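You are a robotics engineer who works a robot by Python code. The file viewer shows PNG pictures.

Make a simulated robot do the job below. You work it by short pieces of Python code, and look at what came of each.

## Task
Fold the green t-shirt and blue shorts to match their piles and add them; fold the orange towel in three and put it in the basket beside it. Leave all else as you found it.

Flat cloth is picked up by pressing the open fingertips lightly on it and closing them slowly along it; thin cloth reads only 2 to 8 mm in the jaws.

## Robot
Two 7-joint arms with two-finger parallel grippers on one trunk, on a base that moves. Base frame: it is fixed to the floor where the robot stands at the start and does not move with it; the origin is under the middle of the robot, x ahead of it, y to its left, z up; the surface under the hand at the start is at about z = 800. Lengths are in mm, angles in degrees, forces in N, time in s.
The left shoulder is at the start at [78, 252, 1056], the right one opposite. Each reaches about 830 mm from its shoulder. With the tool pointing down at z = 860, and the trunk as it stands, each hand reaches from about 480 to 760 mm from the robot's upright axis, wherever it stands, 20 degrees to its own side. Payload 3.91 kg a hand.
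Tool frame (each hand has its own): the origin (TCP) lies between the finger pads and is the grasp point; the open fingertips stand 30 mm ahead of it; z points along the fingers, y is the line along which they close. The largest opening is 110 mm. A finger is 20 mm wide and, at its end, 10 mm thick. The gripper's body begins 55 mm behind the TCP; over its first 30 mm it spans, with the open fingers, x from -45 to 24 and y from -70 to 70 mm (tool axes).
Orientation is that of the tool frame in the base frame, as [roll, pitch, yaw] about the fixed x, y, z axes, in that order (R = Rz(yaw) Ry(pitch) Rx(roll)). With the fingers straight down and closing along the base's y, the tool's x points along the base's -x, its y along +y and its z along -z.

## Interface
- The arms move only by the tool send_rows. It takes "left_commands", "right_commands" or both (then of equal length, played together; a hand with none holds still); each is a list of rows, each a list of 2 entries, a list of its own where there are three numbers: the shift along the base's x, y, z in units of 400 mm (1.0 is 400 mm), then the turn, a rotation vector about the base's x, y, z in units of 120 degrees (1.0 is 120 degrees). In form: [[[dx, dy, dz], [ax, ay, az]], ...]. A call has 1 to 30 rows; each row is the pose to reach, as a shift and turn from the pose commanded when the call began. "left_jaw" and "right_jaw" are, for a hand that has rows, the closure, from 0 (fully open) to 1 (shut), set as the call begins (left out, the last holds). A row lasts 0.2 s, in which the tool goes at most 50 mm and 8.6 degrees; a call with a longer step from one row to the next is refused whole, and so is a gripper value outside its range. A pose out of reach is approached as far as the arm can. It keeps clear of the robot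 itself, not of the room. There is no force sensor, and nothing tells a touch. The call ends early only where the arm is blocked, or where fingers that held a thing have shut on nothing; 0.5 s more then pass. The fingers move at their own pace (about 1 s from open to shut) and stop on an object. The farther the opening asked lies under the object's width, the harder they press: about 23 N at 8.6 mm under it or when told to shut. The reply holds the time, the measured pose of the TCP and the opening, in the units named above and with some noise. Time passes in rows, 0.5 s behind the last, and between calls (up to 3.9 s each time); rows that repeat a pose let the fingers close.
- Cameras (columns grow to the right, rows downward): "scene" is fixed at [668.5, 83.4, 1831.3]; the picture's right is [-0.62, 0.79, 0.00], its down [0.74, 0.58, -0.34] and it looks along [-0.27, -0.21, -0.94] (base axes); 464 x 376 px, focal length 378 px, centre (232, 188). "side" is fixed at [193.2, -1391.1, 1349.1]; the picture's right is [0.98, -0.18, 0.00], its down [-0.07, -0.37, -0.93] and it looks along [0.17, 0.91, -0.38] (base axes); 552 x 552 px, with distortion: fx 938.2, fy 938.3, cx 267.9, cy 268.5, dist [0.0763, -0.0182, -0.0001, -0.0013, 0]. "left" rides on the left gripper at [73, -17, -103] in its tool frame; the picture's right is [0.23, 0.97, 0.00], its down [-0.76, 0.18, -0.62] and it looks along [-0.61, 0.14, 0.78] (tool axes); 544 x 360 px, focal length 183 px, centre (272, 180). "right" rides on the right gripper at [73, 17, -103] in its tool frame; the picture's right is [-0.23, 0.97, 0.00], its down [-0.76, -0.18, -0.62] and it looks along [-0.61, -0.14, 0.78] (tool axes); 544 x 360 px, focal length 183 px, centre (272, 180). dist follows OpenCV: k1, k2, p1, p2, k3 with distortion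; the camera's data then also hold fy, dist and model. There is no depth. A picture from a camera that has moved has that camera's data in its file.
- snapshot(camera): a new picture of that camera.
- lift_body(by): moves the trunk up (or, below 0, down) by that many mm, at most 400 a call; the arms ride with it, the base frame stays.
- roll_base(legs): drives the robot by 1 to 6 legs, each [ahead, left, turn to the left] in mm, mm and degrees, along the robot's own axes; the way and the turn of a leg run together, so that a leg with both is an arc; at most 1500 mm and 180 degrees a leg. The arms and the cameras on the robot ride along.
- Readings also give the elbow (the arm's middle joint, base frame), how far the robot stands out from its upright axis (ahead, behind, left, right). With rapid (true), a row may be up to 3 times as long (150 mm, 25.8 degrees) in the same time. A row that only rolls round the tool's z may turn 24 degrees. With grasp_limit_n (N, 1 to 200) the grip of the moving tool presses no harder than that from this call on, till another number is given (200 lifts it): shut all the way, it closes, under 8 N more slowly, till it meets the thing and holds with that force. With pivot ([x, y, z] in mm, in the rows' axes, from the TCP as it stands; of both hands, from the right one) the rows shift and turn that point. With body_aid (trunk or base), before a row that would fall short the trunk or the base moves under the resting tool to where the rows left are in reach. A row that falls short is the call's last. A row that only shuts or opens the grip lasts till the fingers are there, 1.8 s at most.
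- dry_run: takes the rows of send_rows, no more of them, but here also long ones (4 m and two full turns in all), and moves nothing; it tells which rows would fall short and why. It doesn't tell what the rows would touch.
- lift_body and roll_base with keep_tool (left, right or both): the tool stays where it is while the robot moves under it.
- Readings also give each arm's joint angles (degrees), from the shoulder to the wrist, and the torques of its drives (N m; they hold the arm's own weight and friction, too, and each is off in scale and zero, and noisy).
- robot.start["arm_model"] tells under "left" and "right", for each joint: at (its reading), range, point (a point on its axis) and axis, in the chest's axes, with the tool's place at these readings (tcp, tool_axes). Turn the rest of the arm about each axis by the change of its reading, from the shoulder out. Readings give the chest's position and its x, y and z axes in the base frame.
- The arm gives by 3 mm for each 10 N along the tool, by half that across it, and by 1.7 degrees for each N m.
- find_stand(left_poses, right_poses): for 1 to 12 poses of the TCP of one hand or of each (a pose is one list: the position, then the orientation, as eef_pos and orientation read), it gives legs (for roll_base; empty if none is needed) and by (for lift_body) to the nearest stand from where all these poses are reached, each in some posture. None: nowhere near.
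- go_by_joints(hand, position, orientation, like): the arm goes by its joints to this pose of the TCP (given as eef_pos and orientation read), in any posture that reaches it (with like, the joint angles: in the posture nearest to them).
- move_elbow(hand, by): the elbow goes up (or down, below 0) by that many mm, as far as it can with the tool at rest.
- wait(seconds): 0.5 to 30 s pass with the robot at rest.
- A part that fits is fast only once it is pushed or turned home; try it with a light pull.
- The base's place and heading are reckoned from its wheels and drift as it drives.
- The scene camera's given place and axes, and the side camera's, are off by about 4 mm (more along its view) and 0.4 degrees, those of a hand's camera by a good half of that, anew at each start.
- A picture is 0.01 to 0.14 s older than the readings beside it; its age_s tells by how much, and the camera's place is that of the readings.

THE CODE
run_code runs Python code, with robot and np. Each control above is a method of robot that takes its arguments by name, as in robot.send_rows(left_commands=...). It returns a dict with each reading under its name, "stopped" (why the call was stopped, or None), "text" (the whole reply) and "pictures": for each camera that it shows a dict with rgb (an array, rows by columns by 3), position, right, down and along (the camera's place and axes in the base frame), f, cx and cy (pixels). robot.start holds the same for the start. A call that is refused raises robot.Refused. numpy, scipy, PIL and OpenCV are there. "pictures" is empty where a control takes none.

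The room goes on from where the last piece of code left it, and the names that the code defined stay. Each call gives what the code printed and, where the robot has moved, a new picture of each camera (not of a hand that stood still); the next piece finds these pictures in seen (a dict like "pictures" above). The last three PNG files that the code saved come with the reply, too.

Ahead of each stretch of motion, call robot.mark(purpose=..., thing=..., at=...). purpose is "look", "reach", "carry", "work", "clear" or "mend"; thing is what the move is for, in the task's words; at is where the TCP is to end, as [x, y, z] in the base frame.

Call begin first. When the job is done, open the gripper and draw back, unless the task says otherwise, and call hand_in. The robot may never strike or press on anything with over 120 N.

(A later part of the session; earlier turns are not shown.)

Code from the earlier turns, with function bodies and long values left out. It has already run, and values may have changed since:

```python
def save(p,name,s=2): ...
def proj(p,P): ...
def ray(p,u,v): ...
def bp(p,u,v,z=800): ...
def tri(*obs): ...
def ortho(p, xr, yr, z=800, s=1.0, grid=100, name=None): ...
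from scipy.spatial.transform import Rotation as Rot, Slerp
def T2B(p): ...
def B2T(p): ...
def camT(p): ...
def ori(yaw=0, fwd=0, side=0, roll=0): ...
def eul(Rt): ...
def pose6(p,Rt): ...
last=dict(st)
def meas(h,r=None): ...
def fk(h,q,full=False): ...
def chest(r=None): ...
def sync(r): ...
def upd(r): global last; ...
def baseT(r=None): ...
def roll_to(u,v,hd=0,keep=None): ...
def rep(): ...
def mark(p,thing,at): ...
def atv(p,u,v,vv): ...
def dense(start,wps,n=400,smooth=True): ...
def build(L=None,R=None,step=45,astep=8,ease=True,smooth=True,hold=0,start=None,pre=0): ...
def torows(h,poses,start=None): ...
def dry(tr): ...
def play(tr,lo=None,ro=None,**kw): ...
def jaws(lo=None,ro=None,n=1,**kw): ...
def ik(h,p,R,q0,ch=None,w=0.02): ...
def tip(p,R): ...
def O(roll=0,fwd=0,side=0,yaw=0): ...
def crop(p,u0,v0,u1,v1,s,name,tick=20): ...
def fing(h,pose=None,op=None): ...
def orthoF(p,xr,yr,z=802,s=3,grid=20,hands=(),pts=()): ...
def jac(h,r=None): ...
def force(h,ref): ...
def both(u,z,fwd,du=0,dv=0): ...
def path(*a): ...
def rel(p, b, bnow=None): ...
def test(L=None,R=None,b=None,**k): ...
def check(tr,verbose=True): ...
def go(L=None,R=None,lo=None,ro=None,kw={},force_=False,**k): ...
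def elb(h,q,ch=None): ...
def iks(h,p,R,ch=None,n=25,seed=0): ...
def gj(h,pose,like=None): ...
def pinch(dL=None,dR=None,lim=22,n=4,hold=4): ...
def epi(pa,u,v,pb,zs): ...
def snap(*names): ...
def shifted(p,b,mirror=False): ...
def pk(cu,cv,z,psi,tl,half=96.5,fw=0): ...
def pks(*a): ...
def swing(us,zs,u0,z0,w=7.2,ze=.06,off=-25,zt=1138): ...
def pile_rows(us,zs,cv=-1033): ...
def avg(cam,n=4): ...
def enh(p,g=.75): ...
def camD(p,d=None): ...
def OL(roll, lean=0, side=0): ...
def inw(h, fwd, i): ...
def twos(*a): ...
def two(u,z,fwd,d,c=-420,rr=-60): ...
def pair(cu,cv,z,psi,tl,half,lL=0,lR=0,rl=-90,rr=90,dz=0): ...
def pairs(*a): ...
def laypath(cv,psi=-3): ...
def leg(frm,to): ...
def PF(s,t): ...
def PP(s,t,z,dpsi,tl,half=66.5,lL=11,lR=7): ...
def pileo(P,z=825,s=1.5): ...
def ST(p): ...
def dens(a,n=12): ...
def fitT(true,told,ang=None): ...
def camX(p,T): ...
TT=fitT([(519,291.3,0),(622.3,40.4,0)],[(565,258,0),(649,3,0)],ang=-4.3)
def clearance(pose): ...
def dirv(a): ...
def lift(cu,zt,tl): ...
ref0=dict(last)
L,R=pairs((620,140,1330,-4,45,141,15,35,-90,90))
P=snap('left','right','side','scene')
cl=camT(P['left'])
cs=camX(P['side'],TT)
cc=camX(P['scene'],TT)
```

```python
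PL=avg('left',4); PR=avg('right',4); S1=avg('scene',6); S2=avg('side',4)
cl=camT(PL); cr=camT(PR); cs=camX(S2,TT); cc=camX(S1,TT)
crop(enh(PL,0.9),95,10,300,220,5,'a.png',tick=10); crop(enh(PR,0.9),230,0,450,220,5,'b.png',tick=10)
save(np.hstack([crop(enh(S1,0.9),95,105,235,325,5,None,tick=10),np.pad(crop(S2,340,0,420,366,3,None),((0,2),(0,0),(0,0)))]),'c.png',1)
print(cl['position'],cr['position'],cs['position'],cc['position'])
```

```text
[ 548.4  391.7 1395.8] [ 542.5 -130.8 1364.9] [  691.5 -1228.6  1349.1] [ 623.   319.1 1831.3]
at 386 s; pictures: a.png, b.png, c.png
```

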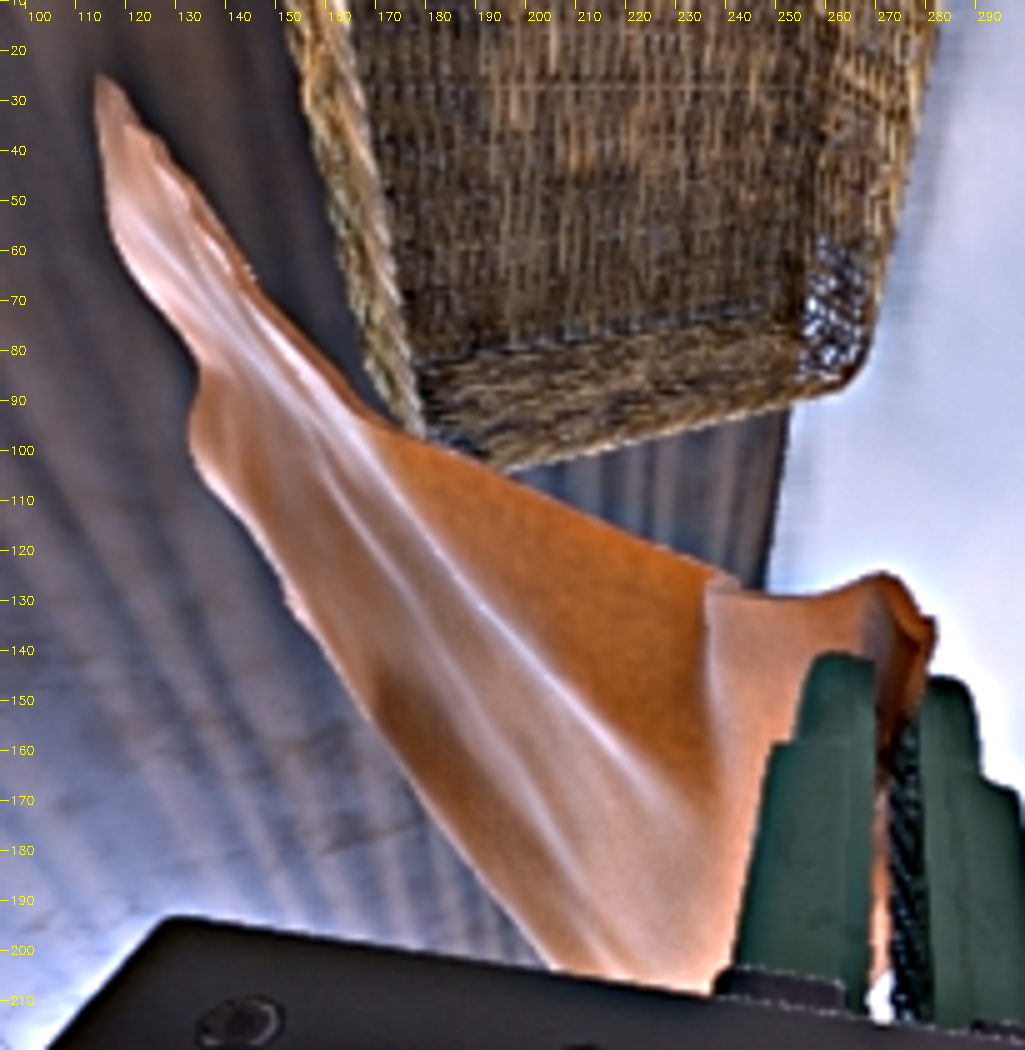

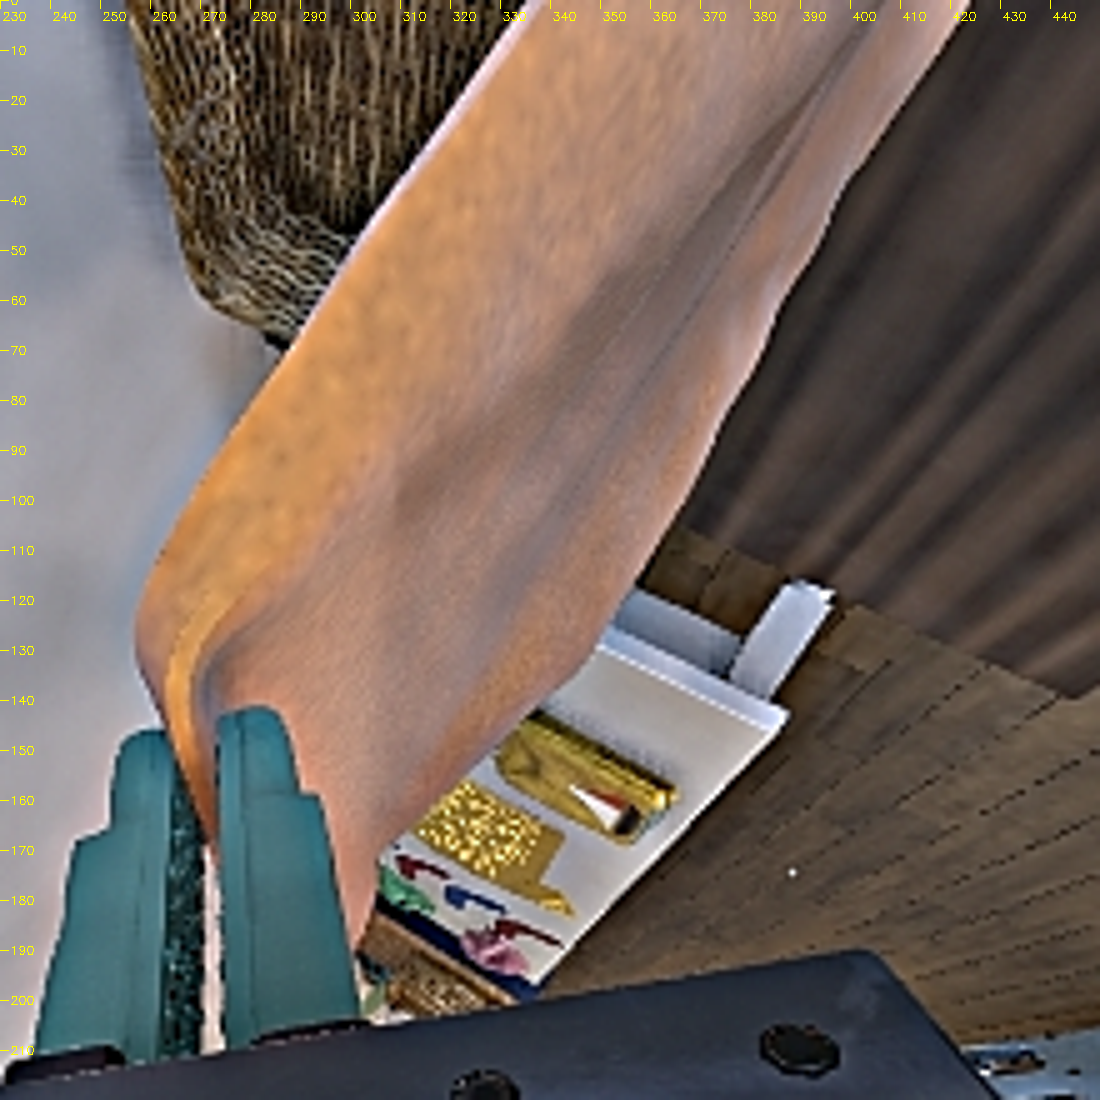

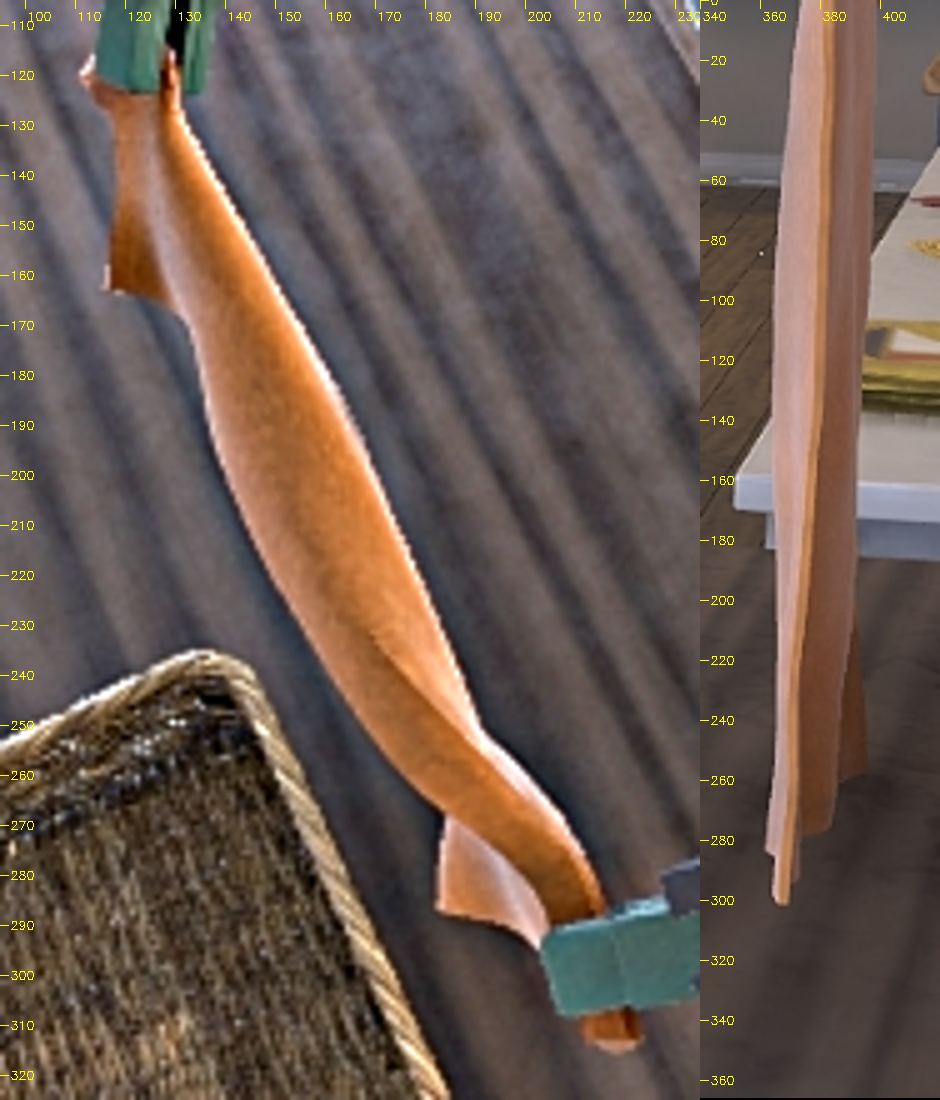

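```python
for a in [(114,25),(116,50),(122,66),(135,82),(133,100),(143,113),(152,130),(160,141),(170,156)]:
    print(a,[ (b,tri((cl,*a),(cs,*b))[0].round().tolist(),round(tri((cl,*a),(cs,*b))[1][0],1)) for b in [(395,257),(385,277),(362,285),(368,301)]])
print('right edge from right cam + side')
for a in [(257,125),(275,87),(300,48),(335,0)]:
    print(a,[atv(cr,*a,v).round().tolist() for v in (-10,-30,-50)])
print('left edge in right cam')
for a in [(305,170),(348,130),(375,88),(400,35),(422,0)]:
    d=ray(cr,*a); print(a,[ (cr['position']+d*(u-cr['position'][0])/d[0]).round().tolist() for u in (620,640,660)])
```

```text
(114, 25) [((395, 257), [645.0, 182.0, 796.0], 5.7), ((385, 277), [640.0, 171.0, 766.0], 3.4), ((362, 285), [623.0, 165.0, 755.0], 22.2), ((368, 301), [630.0, 157.0, 730.0], 18.5)]
(116, 50) [((395, 257), [635.0, 141.0, 811.0], 16.4), ((385, 277), [630.0, 129.0, 782.0], 8.0), ((362, 285), [614.0, 123.0, 771.0], 10.0), ((368, 301), [620.0, 113.0, 748.0], 5.9)]
(122, 66) [((395, 257), [633.0, 112.0, 822.0], 19.2), ((385, 277), [628.0, 98.0, 795.0], 11.1), ((362, 285), [612.0, 92.0, 783.0], 6.4), ((368, 301), [619.0, 82.0, 762.0], 2.3)]
(135, 82) [((395, 257), [639.0, 77.0, 836.0], 14.9), ((385, 277), [634.0, 62.0, 810.0], 6.9), ((362, 285), [618.0, 55.0, 799.0], 10.2), ((368, 301), [625.0, 44.0, 779.0], 6.4)]
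(133, 100) [((395, 257), [627.0, 41.0, 850.0], 27.9), ((385, 277), [622.0, 25.0, 825.0], 20.7), ((362, 285), [606.0, 18.0, 814.0], 4.2), ((368, 301), [612.0, 6.0, 795.0], 8.5)]
(143, 113) [((395, 257), [630.0, 6.0, 863.0], 25.3), ((385, 277), [626.0, -11.0, 840.0], 18.1), ((362, 285), [611.0, -18.0, 830.0], 2.1), ((368, 301), [617.0, -31.0, 811.0], 6.2)]
(152, 130) [((395, 257), [631.0, -42.0, 882.0], 26.3), ((385, 277), [626.0, -60.0, 860.0], 19.5), ((362, 285), [612.0, -68.0, 851.0], 4.1), ((368, 301), [618.0, -82.0, 834.0], 8.1)]
(160, 141) [((395, 257), [634.0, -78.0, 896.0], 24.3), ((385, 277), [630.0, -97.0, 876.0], 17.6), ((362, 285), [616.0, -105.0, 867.0], 2.7), ((368, 301), [621.0, -120.0, 851.0], 6.5)]
(170, 156) [((395, 257), [637.0, -133.0, 918.0], 22.4), ((385, 277), [633.0, -154.0, 899.0], 16.0), ((362, 285), [620.0, -162.0, 891.0], 1.9), ((368, 301), [626.0, -178.0, 877.0], 5.5)]
right edge from right cam + side
(257, 125) [[629.0, -10.0, 1320.0], [615.0, -30.0, 1328.0], [601.0, -50.0, 1335.0]]
(275, 87) [[639.0, -10.0, 1283.0], [623.0, -30.0, 1297.0], [607.0, -50.0, 1310.0]]
(300, 48) [[644.0, -10.0, 1239.0], [627.0, -30.0, 1260.0], [610.0, -50.0, 1281.0]]
(335, 0) [[647.0, -10.0, 1178.0], [630.0, -30.0, 1209.0], [612.0, -50.0, 1240.0]]
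left edge in right cam
(305, 170) [[620.0, 157.0, 1286.0], [640.0, 231.0, 1266.0], [660.0, 306.0, 1246.0]]
(348, 130) [[620.0, 256.0, 1129.0], [640.0, 356.0, 1069.0], [660.0, 455.0, 1008.0]]
(375, 88) [[620.0, 231.0, 1028.0], [640.0, 324.0, 942.0], [660.0, 417.0, 855.0]]
(400, 35) [[620.0, 144.0, 991.0], [640.0, 215.0, 895.0], [660.0, 287.0, 798.0]]
(422, 0) [[620.0, 128.0, 931.0], [640.0, 194.0, 819.0], [660.0, 261.0, 708.0]]
at 386 s; pictures: none, as the robot has not moved
```

```python
def RB(x,y,z):  # base-relative -> told table frame
    b=baseT(); a=np.radians(b[2]); return np.array([b[0]+x*np.cos(a)-y*np.sin(a),b[1]+x*np.sin(a)+y*np.cos(a),z])
def two(pL,pR,tl,lL,lR,psi=None,tlR=None):
    psi=baseT()[2] if psi is None else psi
    f=lambda roll,l,t:ori(psi,t,0,roll)@Rot.from_euler('y',-l,degrees=True).as_matrix()
    return tip(pL,f(-90,lL,tl)),tip(pR,f(90,lR,tl if tlR is None else tlR))
def twos(*a):
    w=[two(*x) for x in a]; return [x[0] for x in w],[x[1] for x in w]
for x0,tl in [(490,50),(460,50),(450,40),(460,60)]:
    L,R=twos((RB(x0,137,1372),RB(x0,-137,1316),tl,10,42)); print(x0,tl); test(L,R)
w=[(RB(470,137,1372),RB(470,-137,1316),50,10,42),(RB(520,137,1315),RB(520,-137,1259),45,10,42),(RB(650,137,1195),RB(650,-137,1139),45,10,40),(RB(790,137,1050),RB(790,-137,994),62,10,35),
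   (RB(780,137,975),RB(785,-137,925),55,10,33),(RB(715,137,890),RB(740,-137,855),38,10,30),(RB(660,137,830),RB(712,-137,828),25,10,28)]
L,R=twos(*w); test(L,R)
```

```text
490 50
None every row is in reach
460 50
None every row is in reach
450 40
None every row is in reach
460 60
None every row is in reach
None every row is in reach
at 386 s; pictures: scene, side
```

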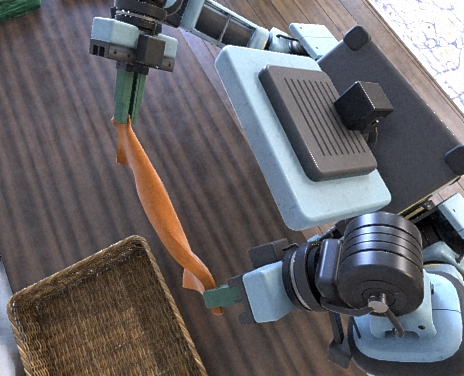

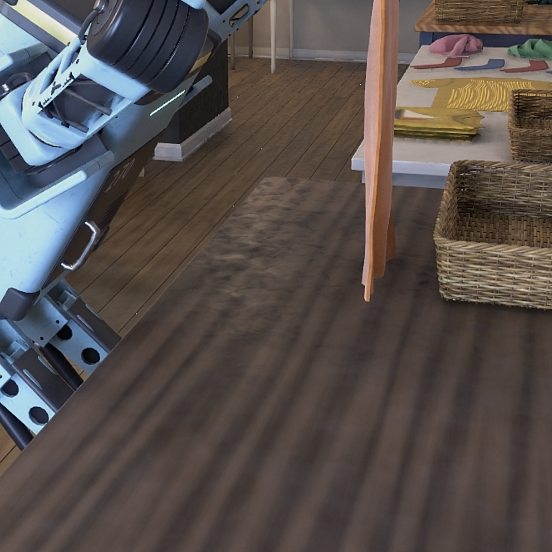

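```python
L,R=twos((RB(475,137,1382),RB(475,-137,1326),48,10,42))
mark('carry','orange towel',RB(455,0,1375))
go(L,R,step=20)
for h in('left','right'): print(h,force(h,ref0))
lg=leg((78,156,2.3),(5,-225,0)); print(lg)
mark('carry','orange towel',(465,-250,1375))
r=upd(robot.roll_base(legs=[lg])); sync(r); print(r['stopped']); rep()
```

```text
left at [ 572.4  283.2 1400.9] err [-0.  -0.8 -0.9] ang 0.3 open 4.8
right at [ 567.6  -13.6 1341.3] err [0.2 1.8 0.4] ang 0.4 open 5.4
left [-1.7 -4.6  0.9]
right [-1.1  4.4  2.2]
[-80.63735701191054, -379.48363193853015, -2.3000000000000003]
None
left [ 478.3 -112.8 1401.5] z [ 0.7 -0.2 -0.7] y [ 0.7 -0.1  0.7] open 4.8 q [170, 27, -64, 80, 91, -107, -35] elb [ 322.  137. 1298.]
right [ 461.4 -408.9 1341.5] z [ 0.6  0.6 -0.5] y [-0.7  0.1 -0.7] open 5.4 q [149, 44, -51, 98, 105, -83, -40] elb [ 279. -705. 1193.]
t 391.9 base [  16.9 -218.3   -4.7] chest [  77. -223. 1072.] out [490.0, 310.0, 460.0, 550.0] trunk [-324.0, 190.0]
at 392 s; pictures: scene, right, left, side
```

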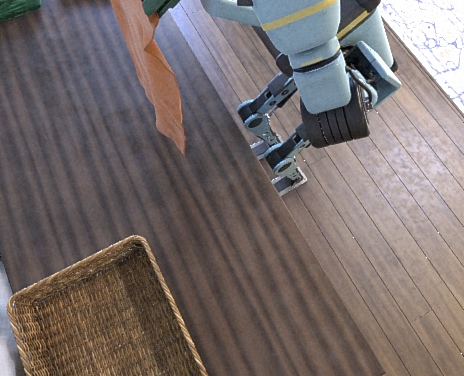

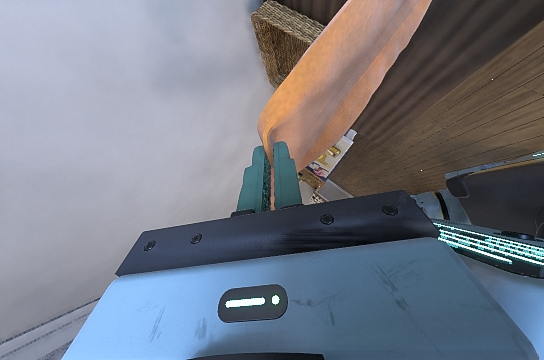

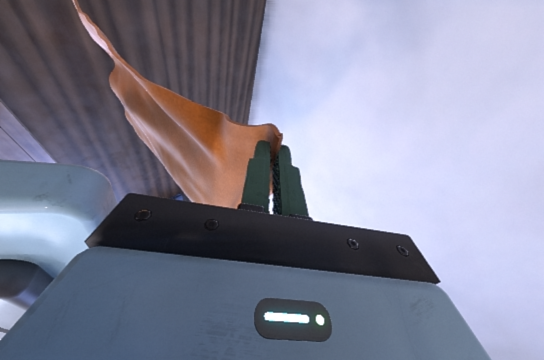

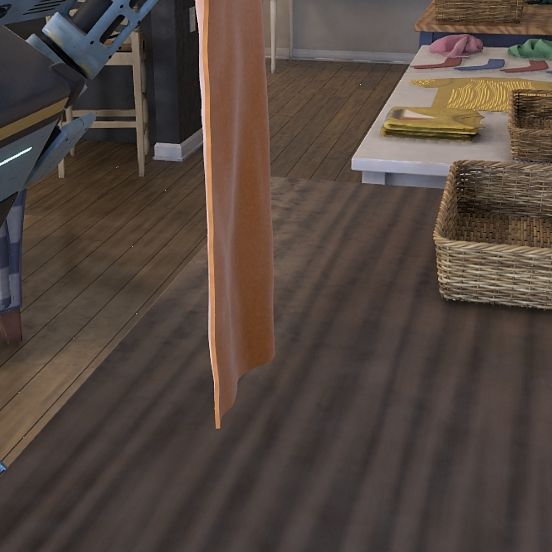

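```python
PL=avg('left',3); PR=avg('right',3); S1=avg('scene',4); S2=avg('side',3)
save(np.vstack([PL['rgb'],PR['rgb']]),'a.png',2); save(S1,'b.png',2); save(S2,'c.png',2)
```

```text
at 394 s; pictures: a.png, b.png, c.png
```

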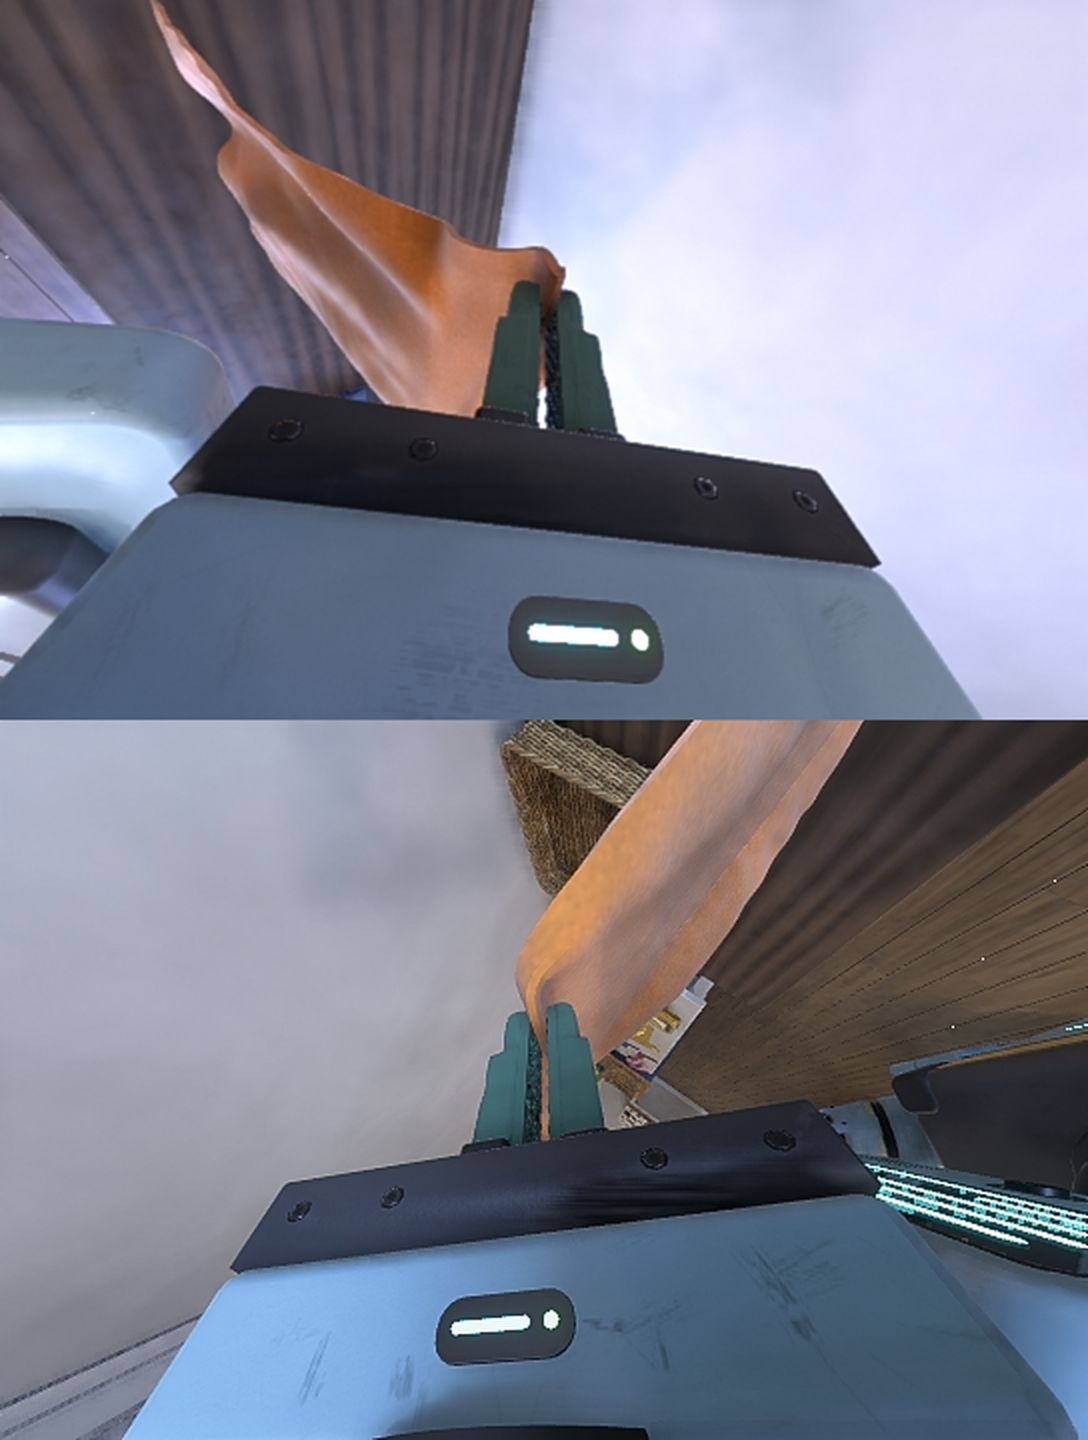

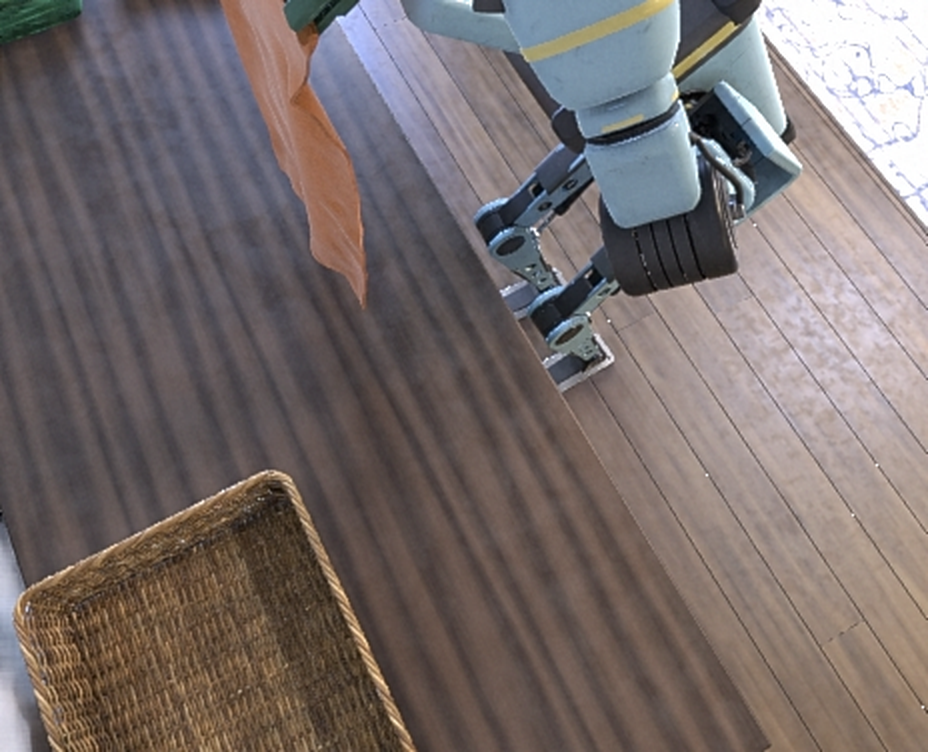

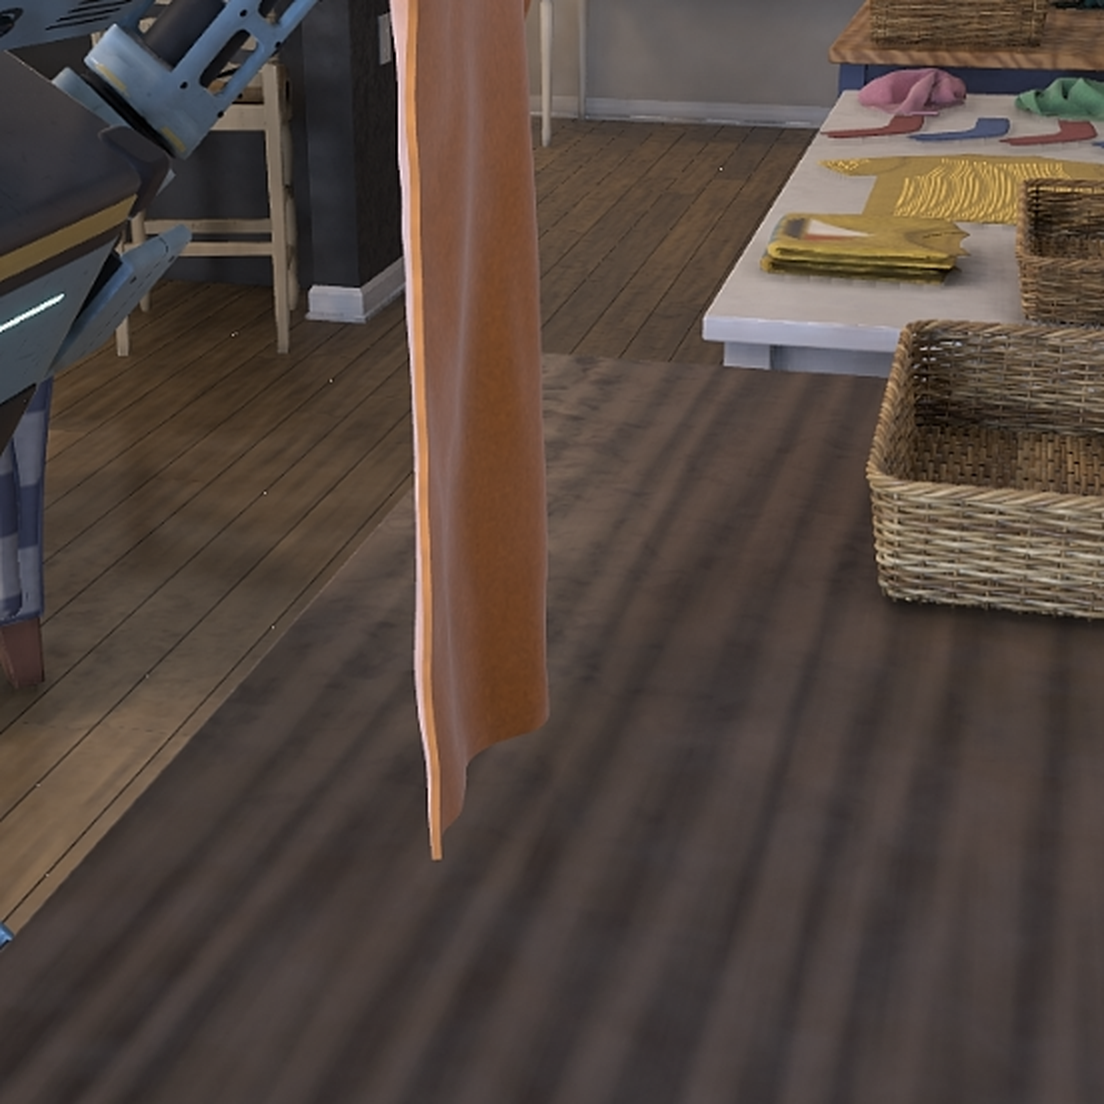

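```python
cl=camT(PL); cr=camT(PR); cs=camX(S2,TT); cc=camX(S1,TT)
for h in ('left','right'):
    p,R_=meas(h); print(h,p+30*R_[:,2],proj(cc,p+30*R_[:,2]))
print('bulge',tri((cc,157,130),(cs,273,360)),tri((cc,157,130),(cl,117,60)))
print('D',tri((cc,182,155),(cl,76,-2)))
for a in [(110,85),(125,113),(140,135),(160,165)]: print('A',a,tri((cs,218,429),(cl,*a)))
for v in (-400,-420,-440,-460): print(atv(cs,218,429,v),atv(cs,204,0,v))
crop(enh(S1,0.9),100,0,200,165,6,'a.png',tick=10); crop(enh(PL,0.9),60,0,290,215,4,'b.png',tick=10)
```

```text
left [ 499.7 -119.7 1381.7] [149.7  15.6]
right [ 479.3 -390.1 1326.4] [ 98.8 -63.5]
bulge (array([ 528.6, -260.8,  830.3]), [0.7597371766356708, 0.759737176635736]) (array([ 527.1, -270. ,  812.1]), [1.2330897874626425, 1.2330897874626263])
D (array([ 503.3, -152.2,  822.7]), [1.9534087915328349, 1.9534087915327731])
A (110, 85) (array([ 484.3, -340.9,  781.2]), [5.377234700977252, 5.377234700977232])
A (125, 113) (array([ 489.8, -404.5,  820.6]), [4.064202667922457, 4.064202667922339])
A (140, 135) (array([ 499.1, -463.7,  858. ]), [8.831323206125571, 8.831323206125445])
A (160, 165) (array([ 513.2, -557.4,  917.6]), [17.001931398747807, 17.001931398747974])
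[ 492.9 -400.   818.2] [ 489.6 -400.  1253.3]
[ 497.7 -420.   831. ] [ 494.5 -420.  1255.6]
[ 502.5 -440.   843.8] [ 499.4 -440.  1257.9]
[ 507.3 -460.   856.6] [ 504.2 -460.  1260.3]
at 394 s; pictures: a.png, b.png
```

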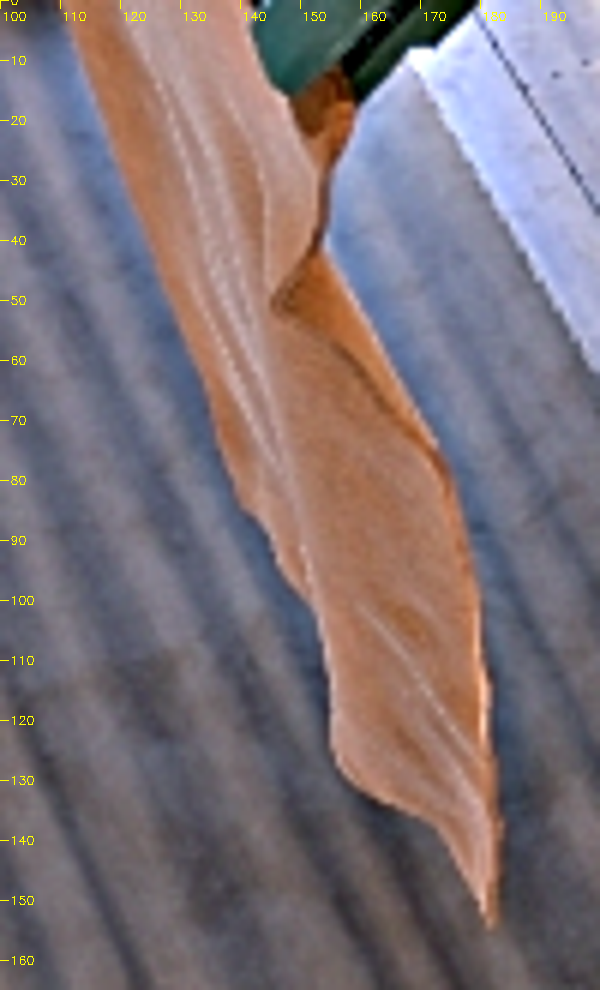

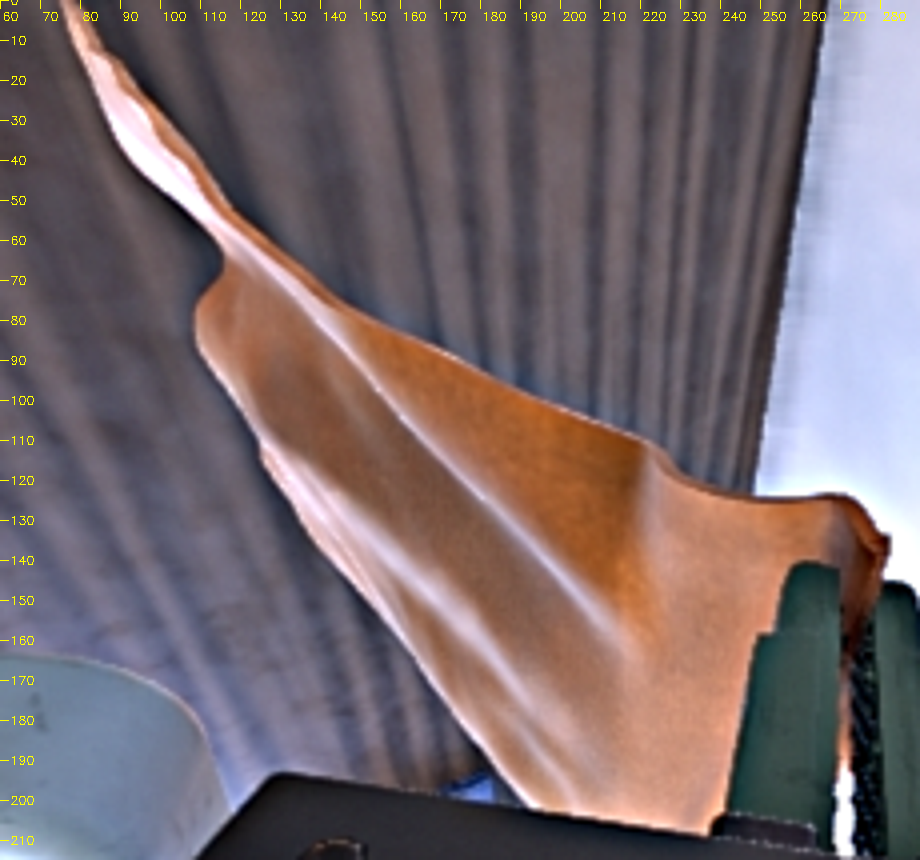

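```python
def W(xL,zL,xR,zR,tl,lL,lR,y0=0,half=135.5,tlR=None): return (RB(xL,y0+half,zL),RB(xR,y0-half,zR),tl,lL,lR,None,tlR)
wa=[W(466,1372,466,1302,47,9,43),W(492,1336,492,1266,45,9,43),W(560,1275,560,1205,44,9,43),W(700,1140,700,1070,50,9,40),W(800,1030,800,960,62,9,36)]
wb=[W(795,975,805,908,58,9,33),W(760,915,790,868,46,9,30),W(715,860,770,842,35,9,28),W(687,830,755,832,30,9,27)]
L,R=twos(*wa); test(L,R); L,R=twos(*(wa+wb)); test(L,R)
```

```text
None every row is in reach
None every row is in reach
at 394 s; pictures: scene, side
```

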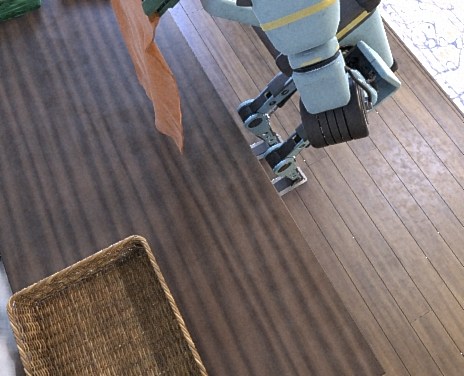

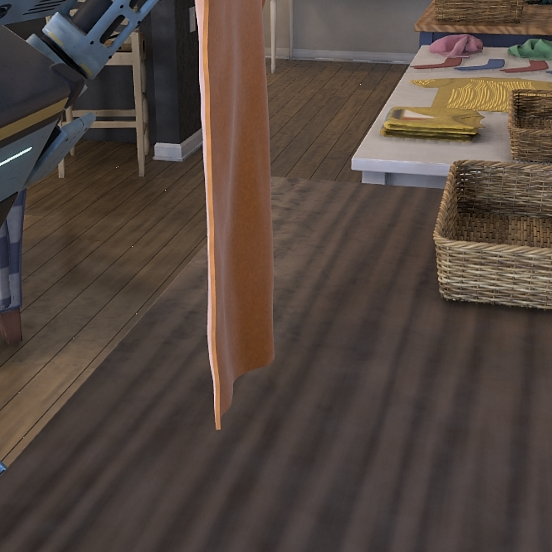

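```python
wa=[W(468,1373,468,1303,47,9,43),W(502,1339,502,1269,45,9,43),W(574,1278,574,1208,44,9,43),W(710,1143,710,1073,50,9,40),W(800,1040,800,970,62,9,36)]
L,R=twos(*wa)
mark('work','orange towel',RB(775,0,1020))
go(L,R,step=28,astep=5)
P=snap('left','right','side','scene')
def tabo(P,z=803,s=1.5,T=None,ur=(400,960),vr=(-520,-20)):
    T=T or TT
    return np.hstack([ortho(camX(P['scene'],T),ur,vr,z=z,s=s,grid=50),ortho(camX(P['side'],T),ur,vr,z=z,s=s,grid=50)])
save(tabo(P),'a.png',1); save(P['side'],'c.png',2); save(np.vstack([P['left']['rgb'],P['right']['rgb']]),'b.png',2)
```

```text
left at [ 799.1 -144.5 1053.3] err [-0.5 -2.5 -0.6] ang 0.3 open 4.8
right at [ 779.5 -432.3  982.1] err [-0.8  2.4  0.7] ang 0.6 open 5.4
at 399 s; pictures: scene, right, left, side, a.png, c.png, b.png
```

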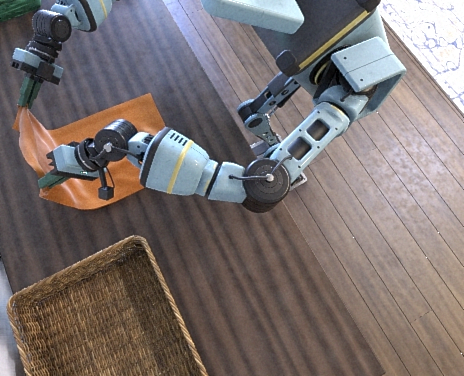

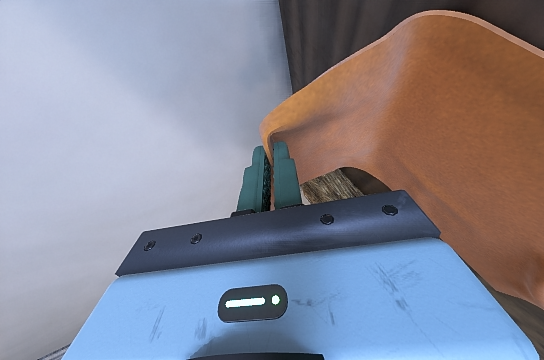

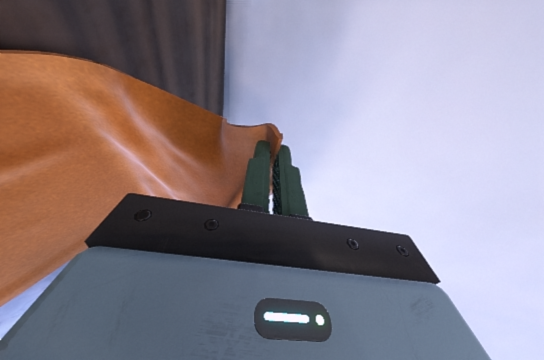

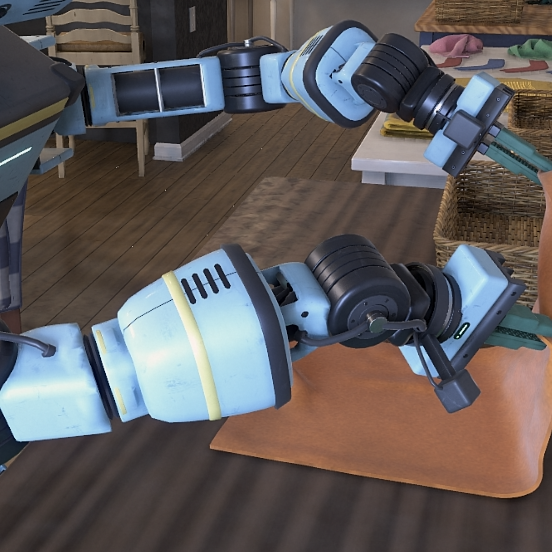

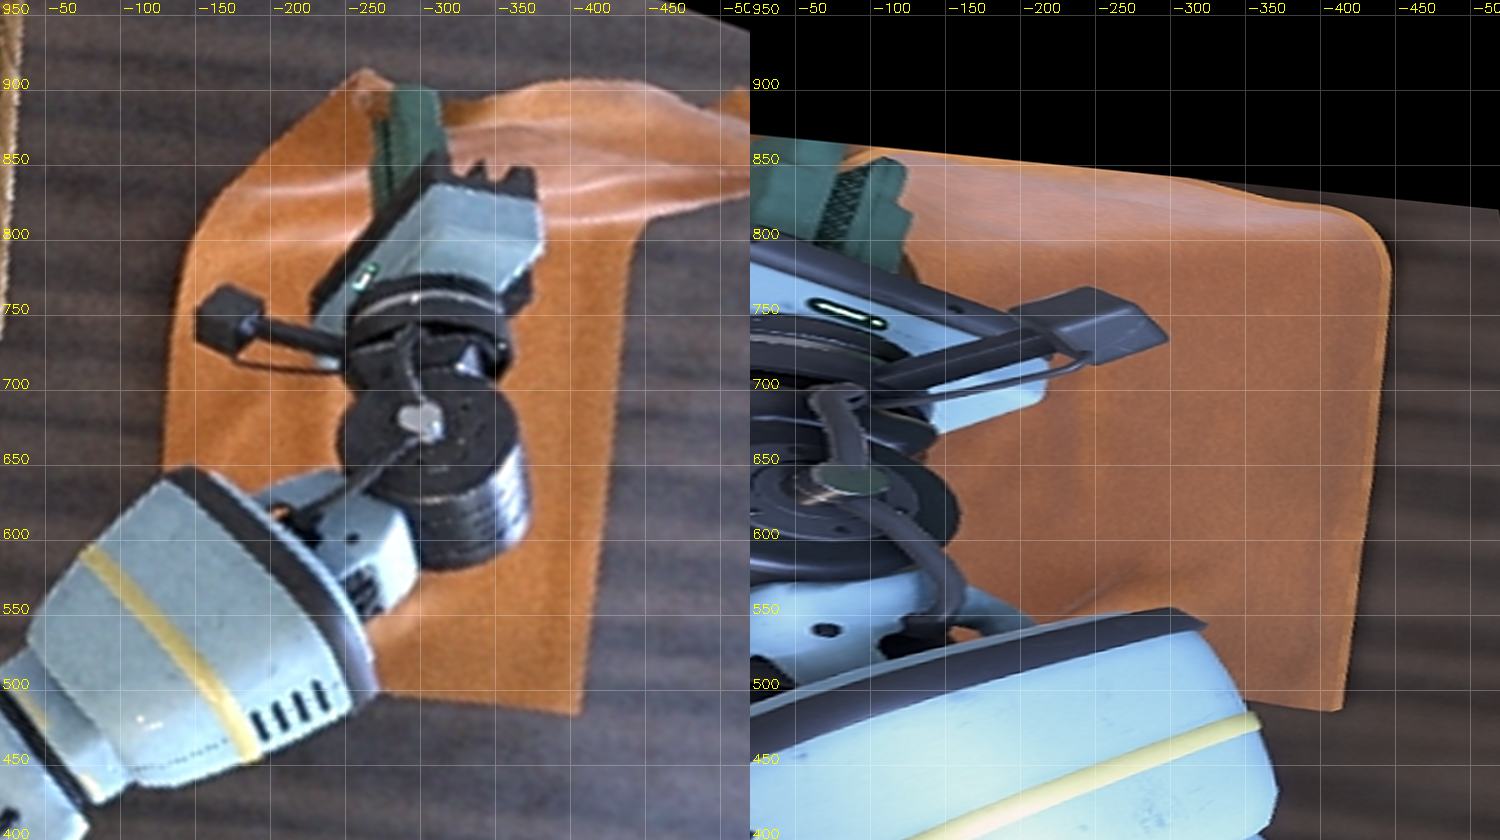

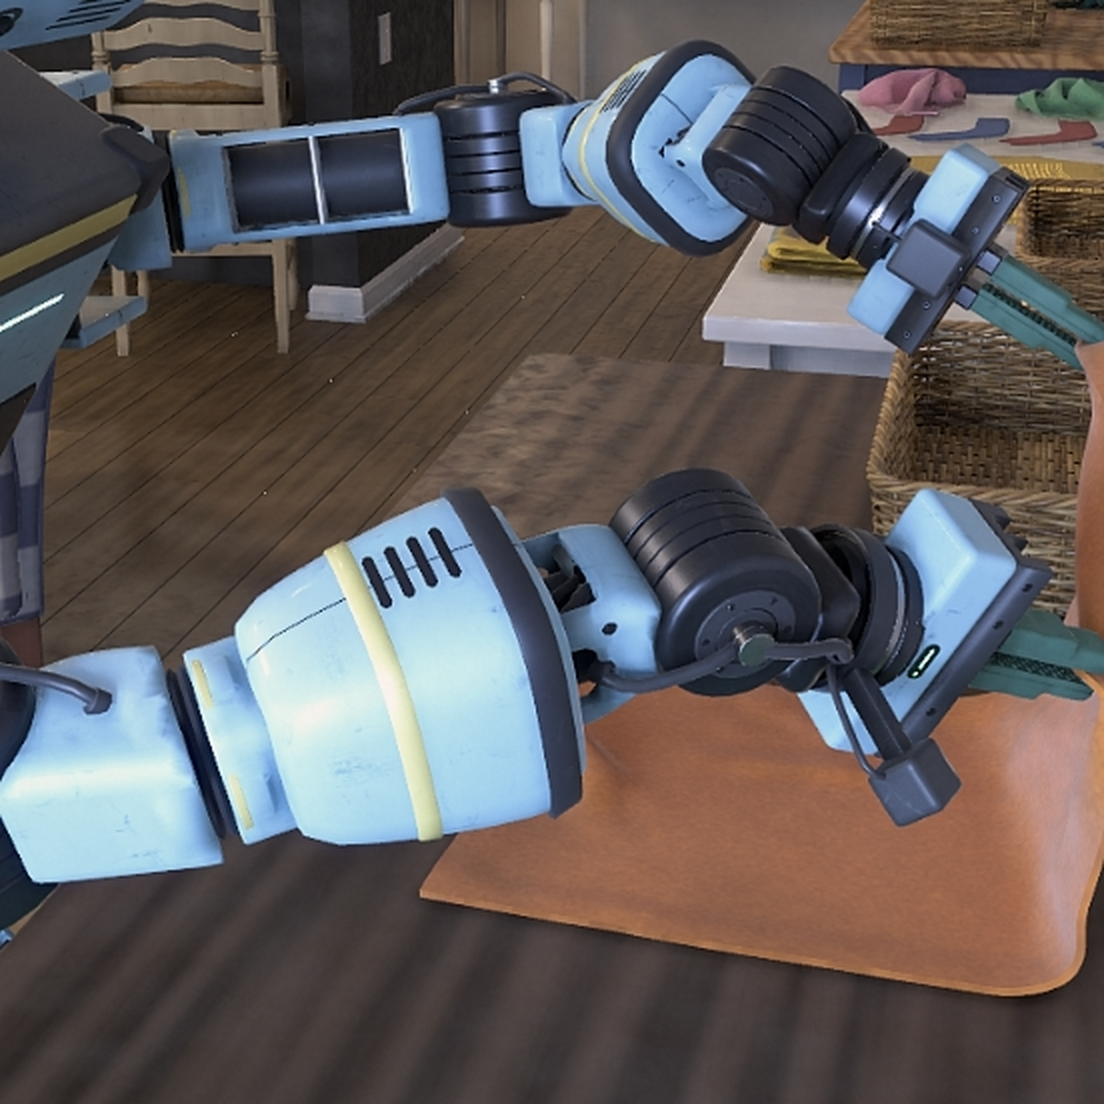

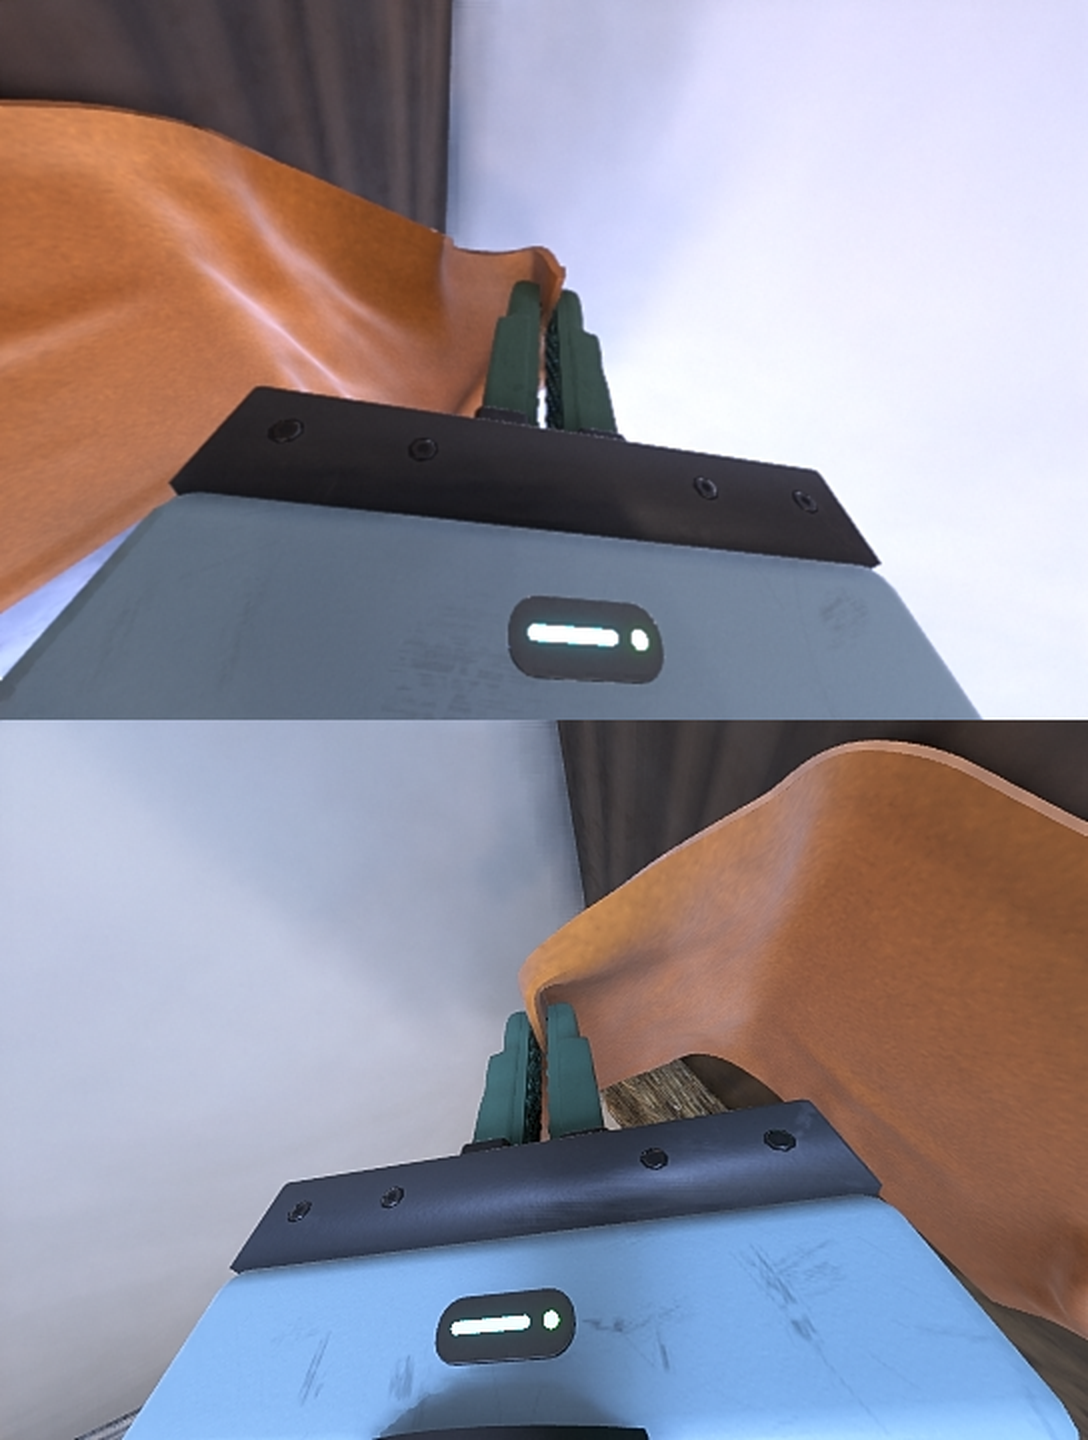

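```python
S1=avg('scene',8); crop(enh(S1,0.9),0,60,130,220,7,'a.png',tick=10)
cc=camX(S1,TT)
for h in ('left','right'):
    p,R_=meas(h); print(h,p+30*R_[:,2],proj(cc,p+30*R_[:,2]),force(h,ref0))
cs=camX(P['side'],TT); print(proj(cs,meas('right')[0]+30*meas('right')[1][:,2]))
print('A',bp(cc,150,94,804),bp(cs,210,447,804))
```

```text
left [ 824.7 -151.5 1039.3] [ 45.1 183.3] [ 19.3 -11.2 -12.6]
right [ 802.2 -416.3  970.8] [ 26.9 107.5] [ 29.2  12.2 -11.1]
[539.5 327.2]
A [ 486.  -401.5  804. ] [ 487.1 -413.2  804. ]
at 399 s; pictures: a.png
```

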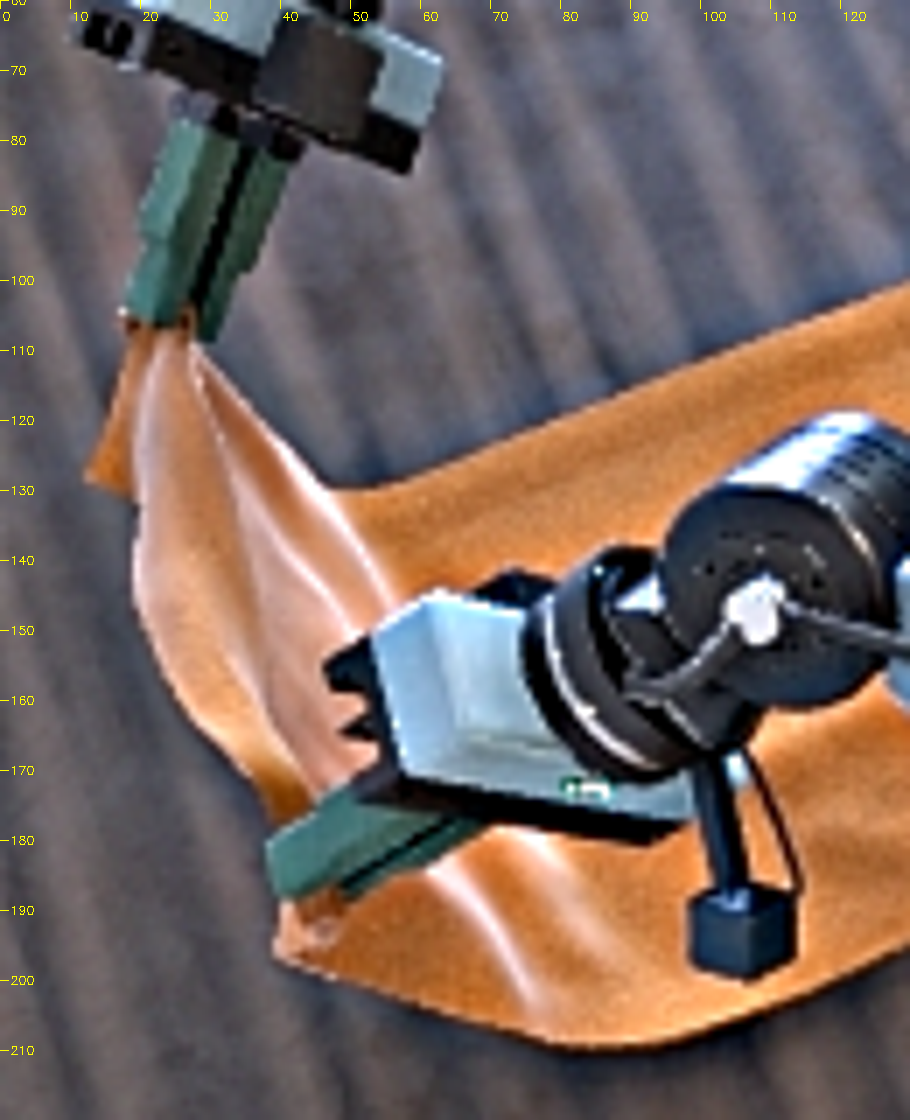

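```python
wb=[W(803,975,808,907,60,9,33,half=133),W(780,915,803,866,52,9,30,half=133),W(745,862,794,840,42,9,27,half=133),W(720,828,786,828,36,9,24,half=133,tlR=40)]
L,R=twos(*wb); test(L,R)
def lowest(pose):
    p,R_=pose; pts=[(x,y,z) for x in(-45,24) for y in(-70,70) for z in(-55,-85)]+[(90,17,-103),(90,-17,-103)]
    return min((p+R_@np.array(q))[2] for q in pts)
print([round(lowest(p)) for p in L],[round(lowest(p)) for p in R])
```

```text
None every row is in reach
[954, 909, 875, 852] [875, 849, 841, 835]
at 399 s; pictures: scene, side
```

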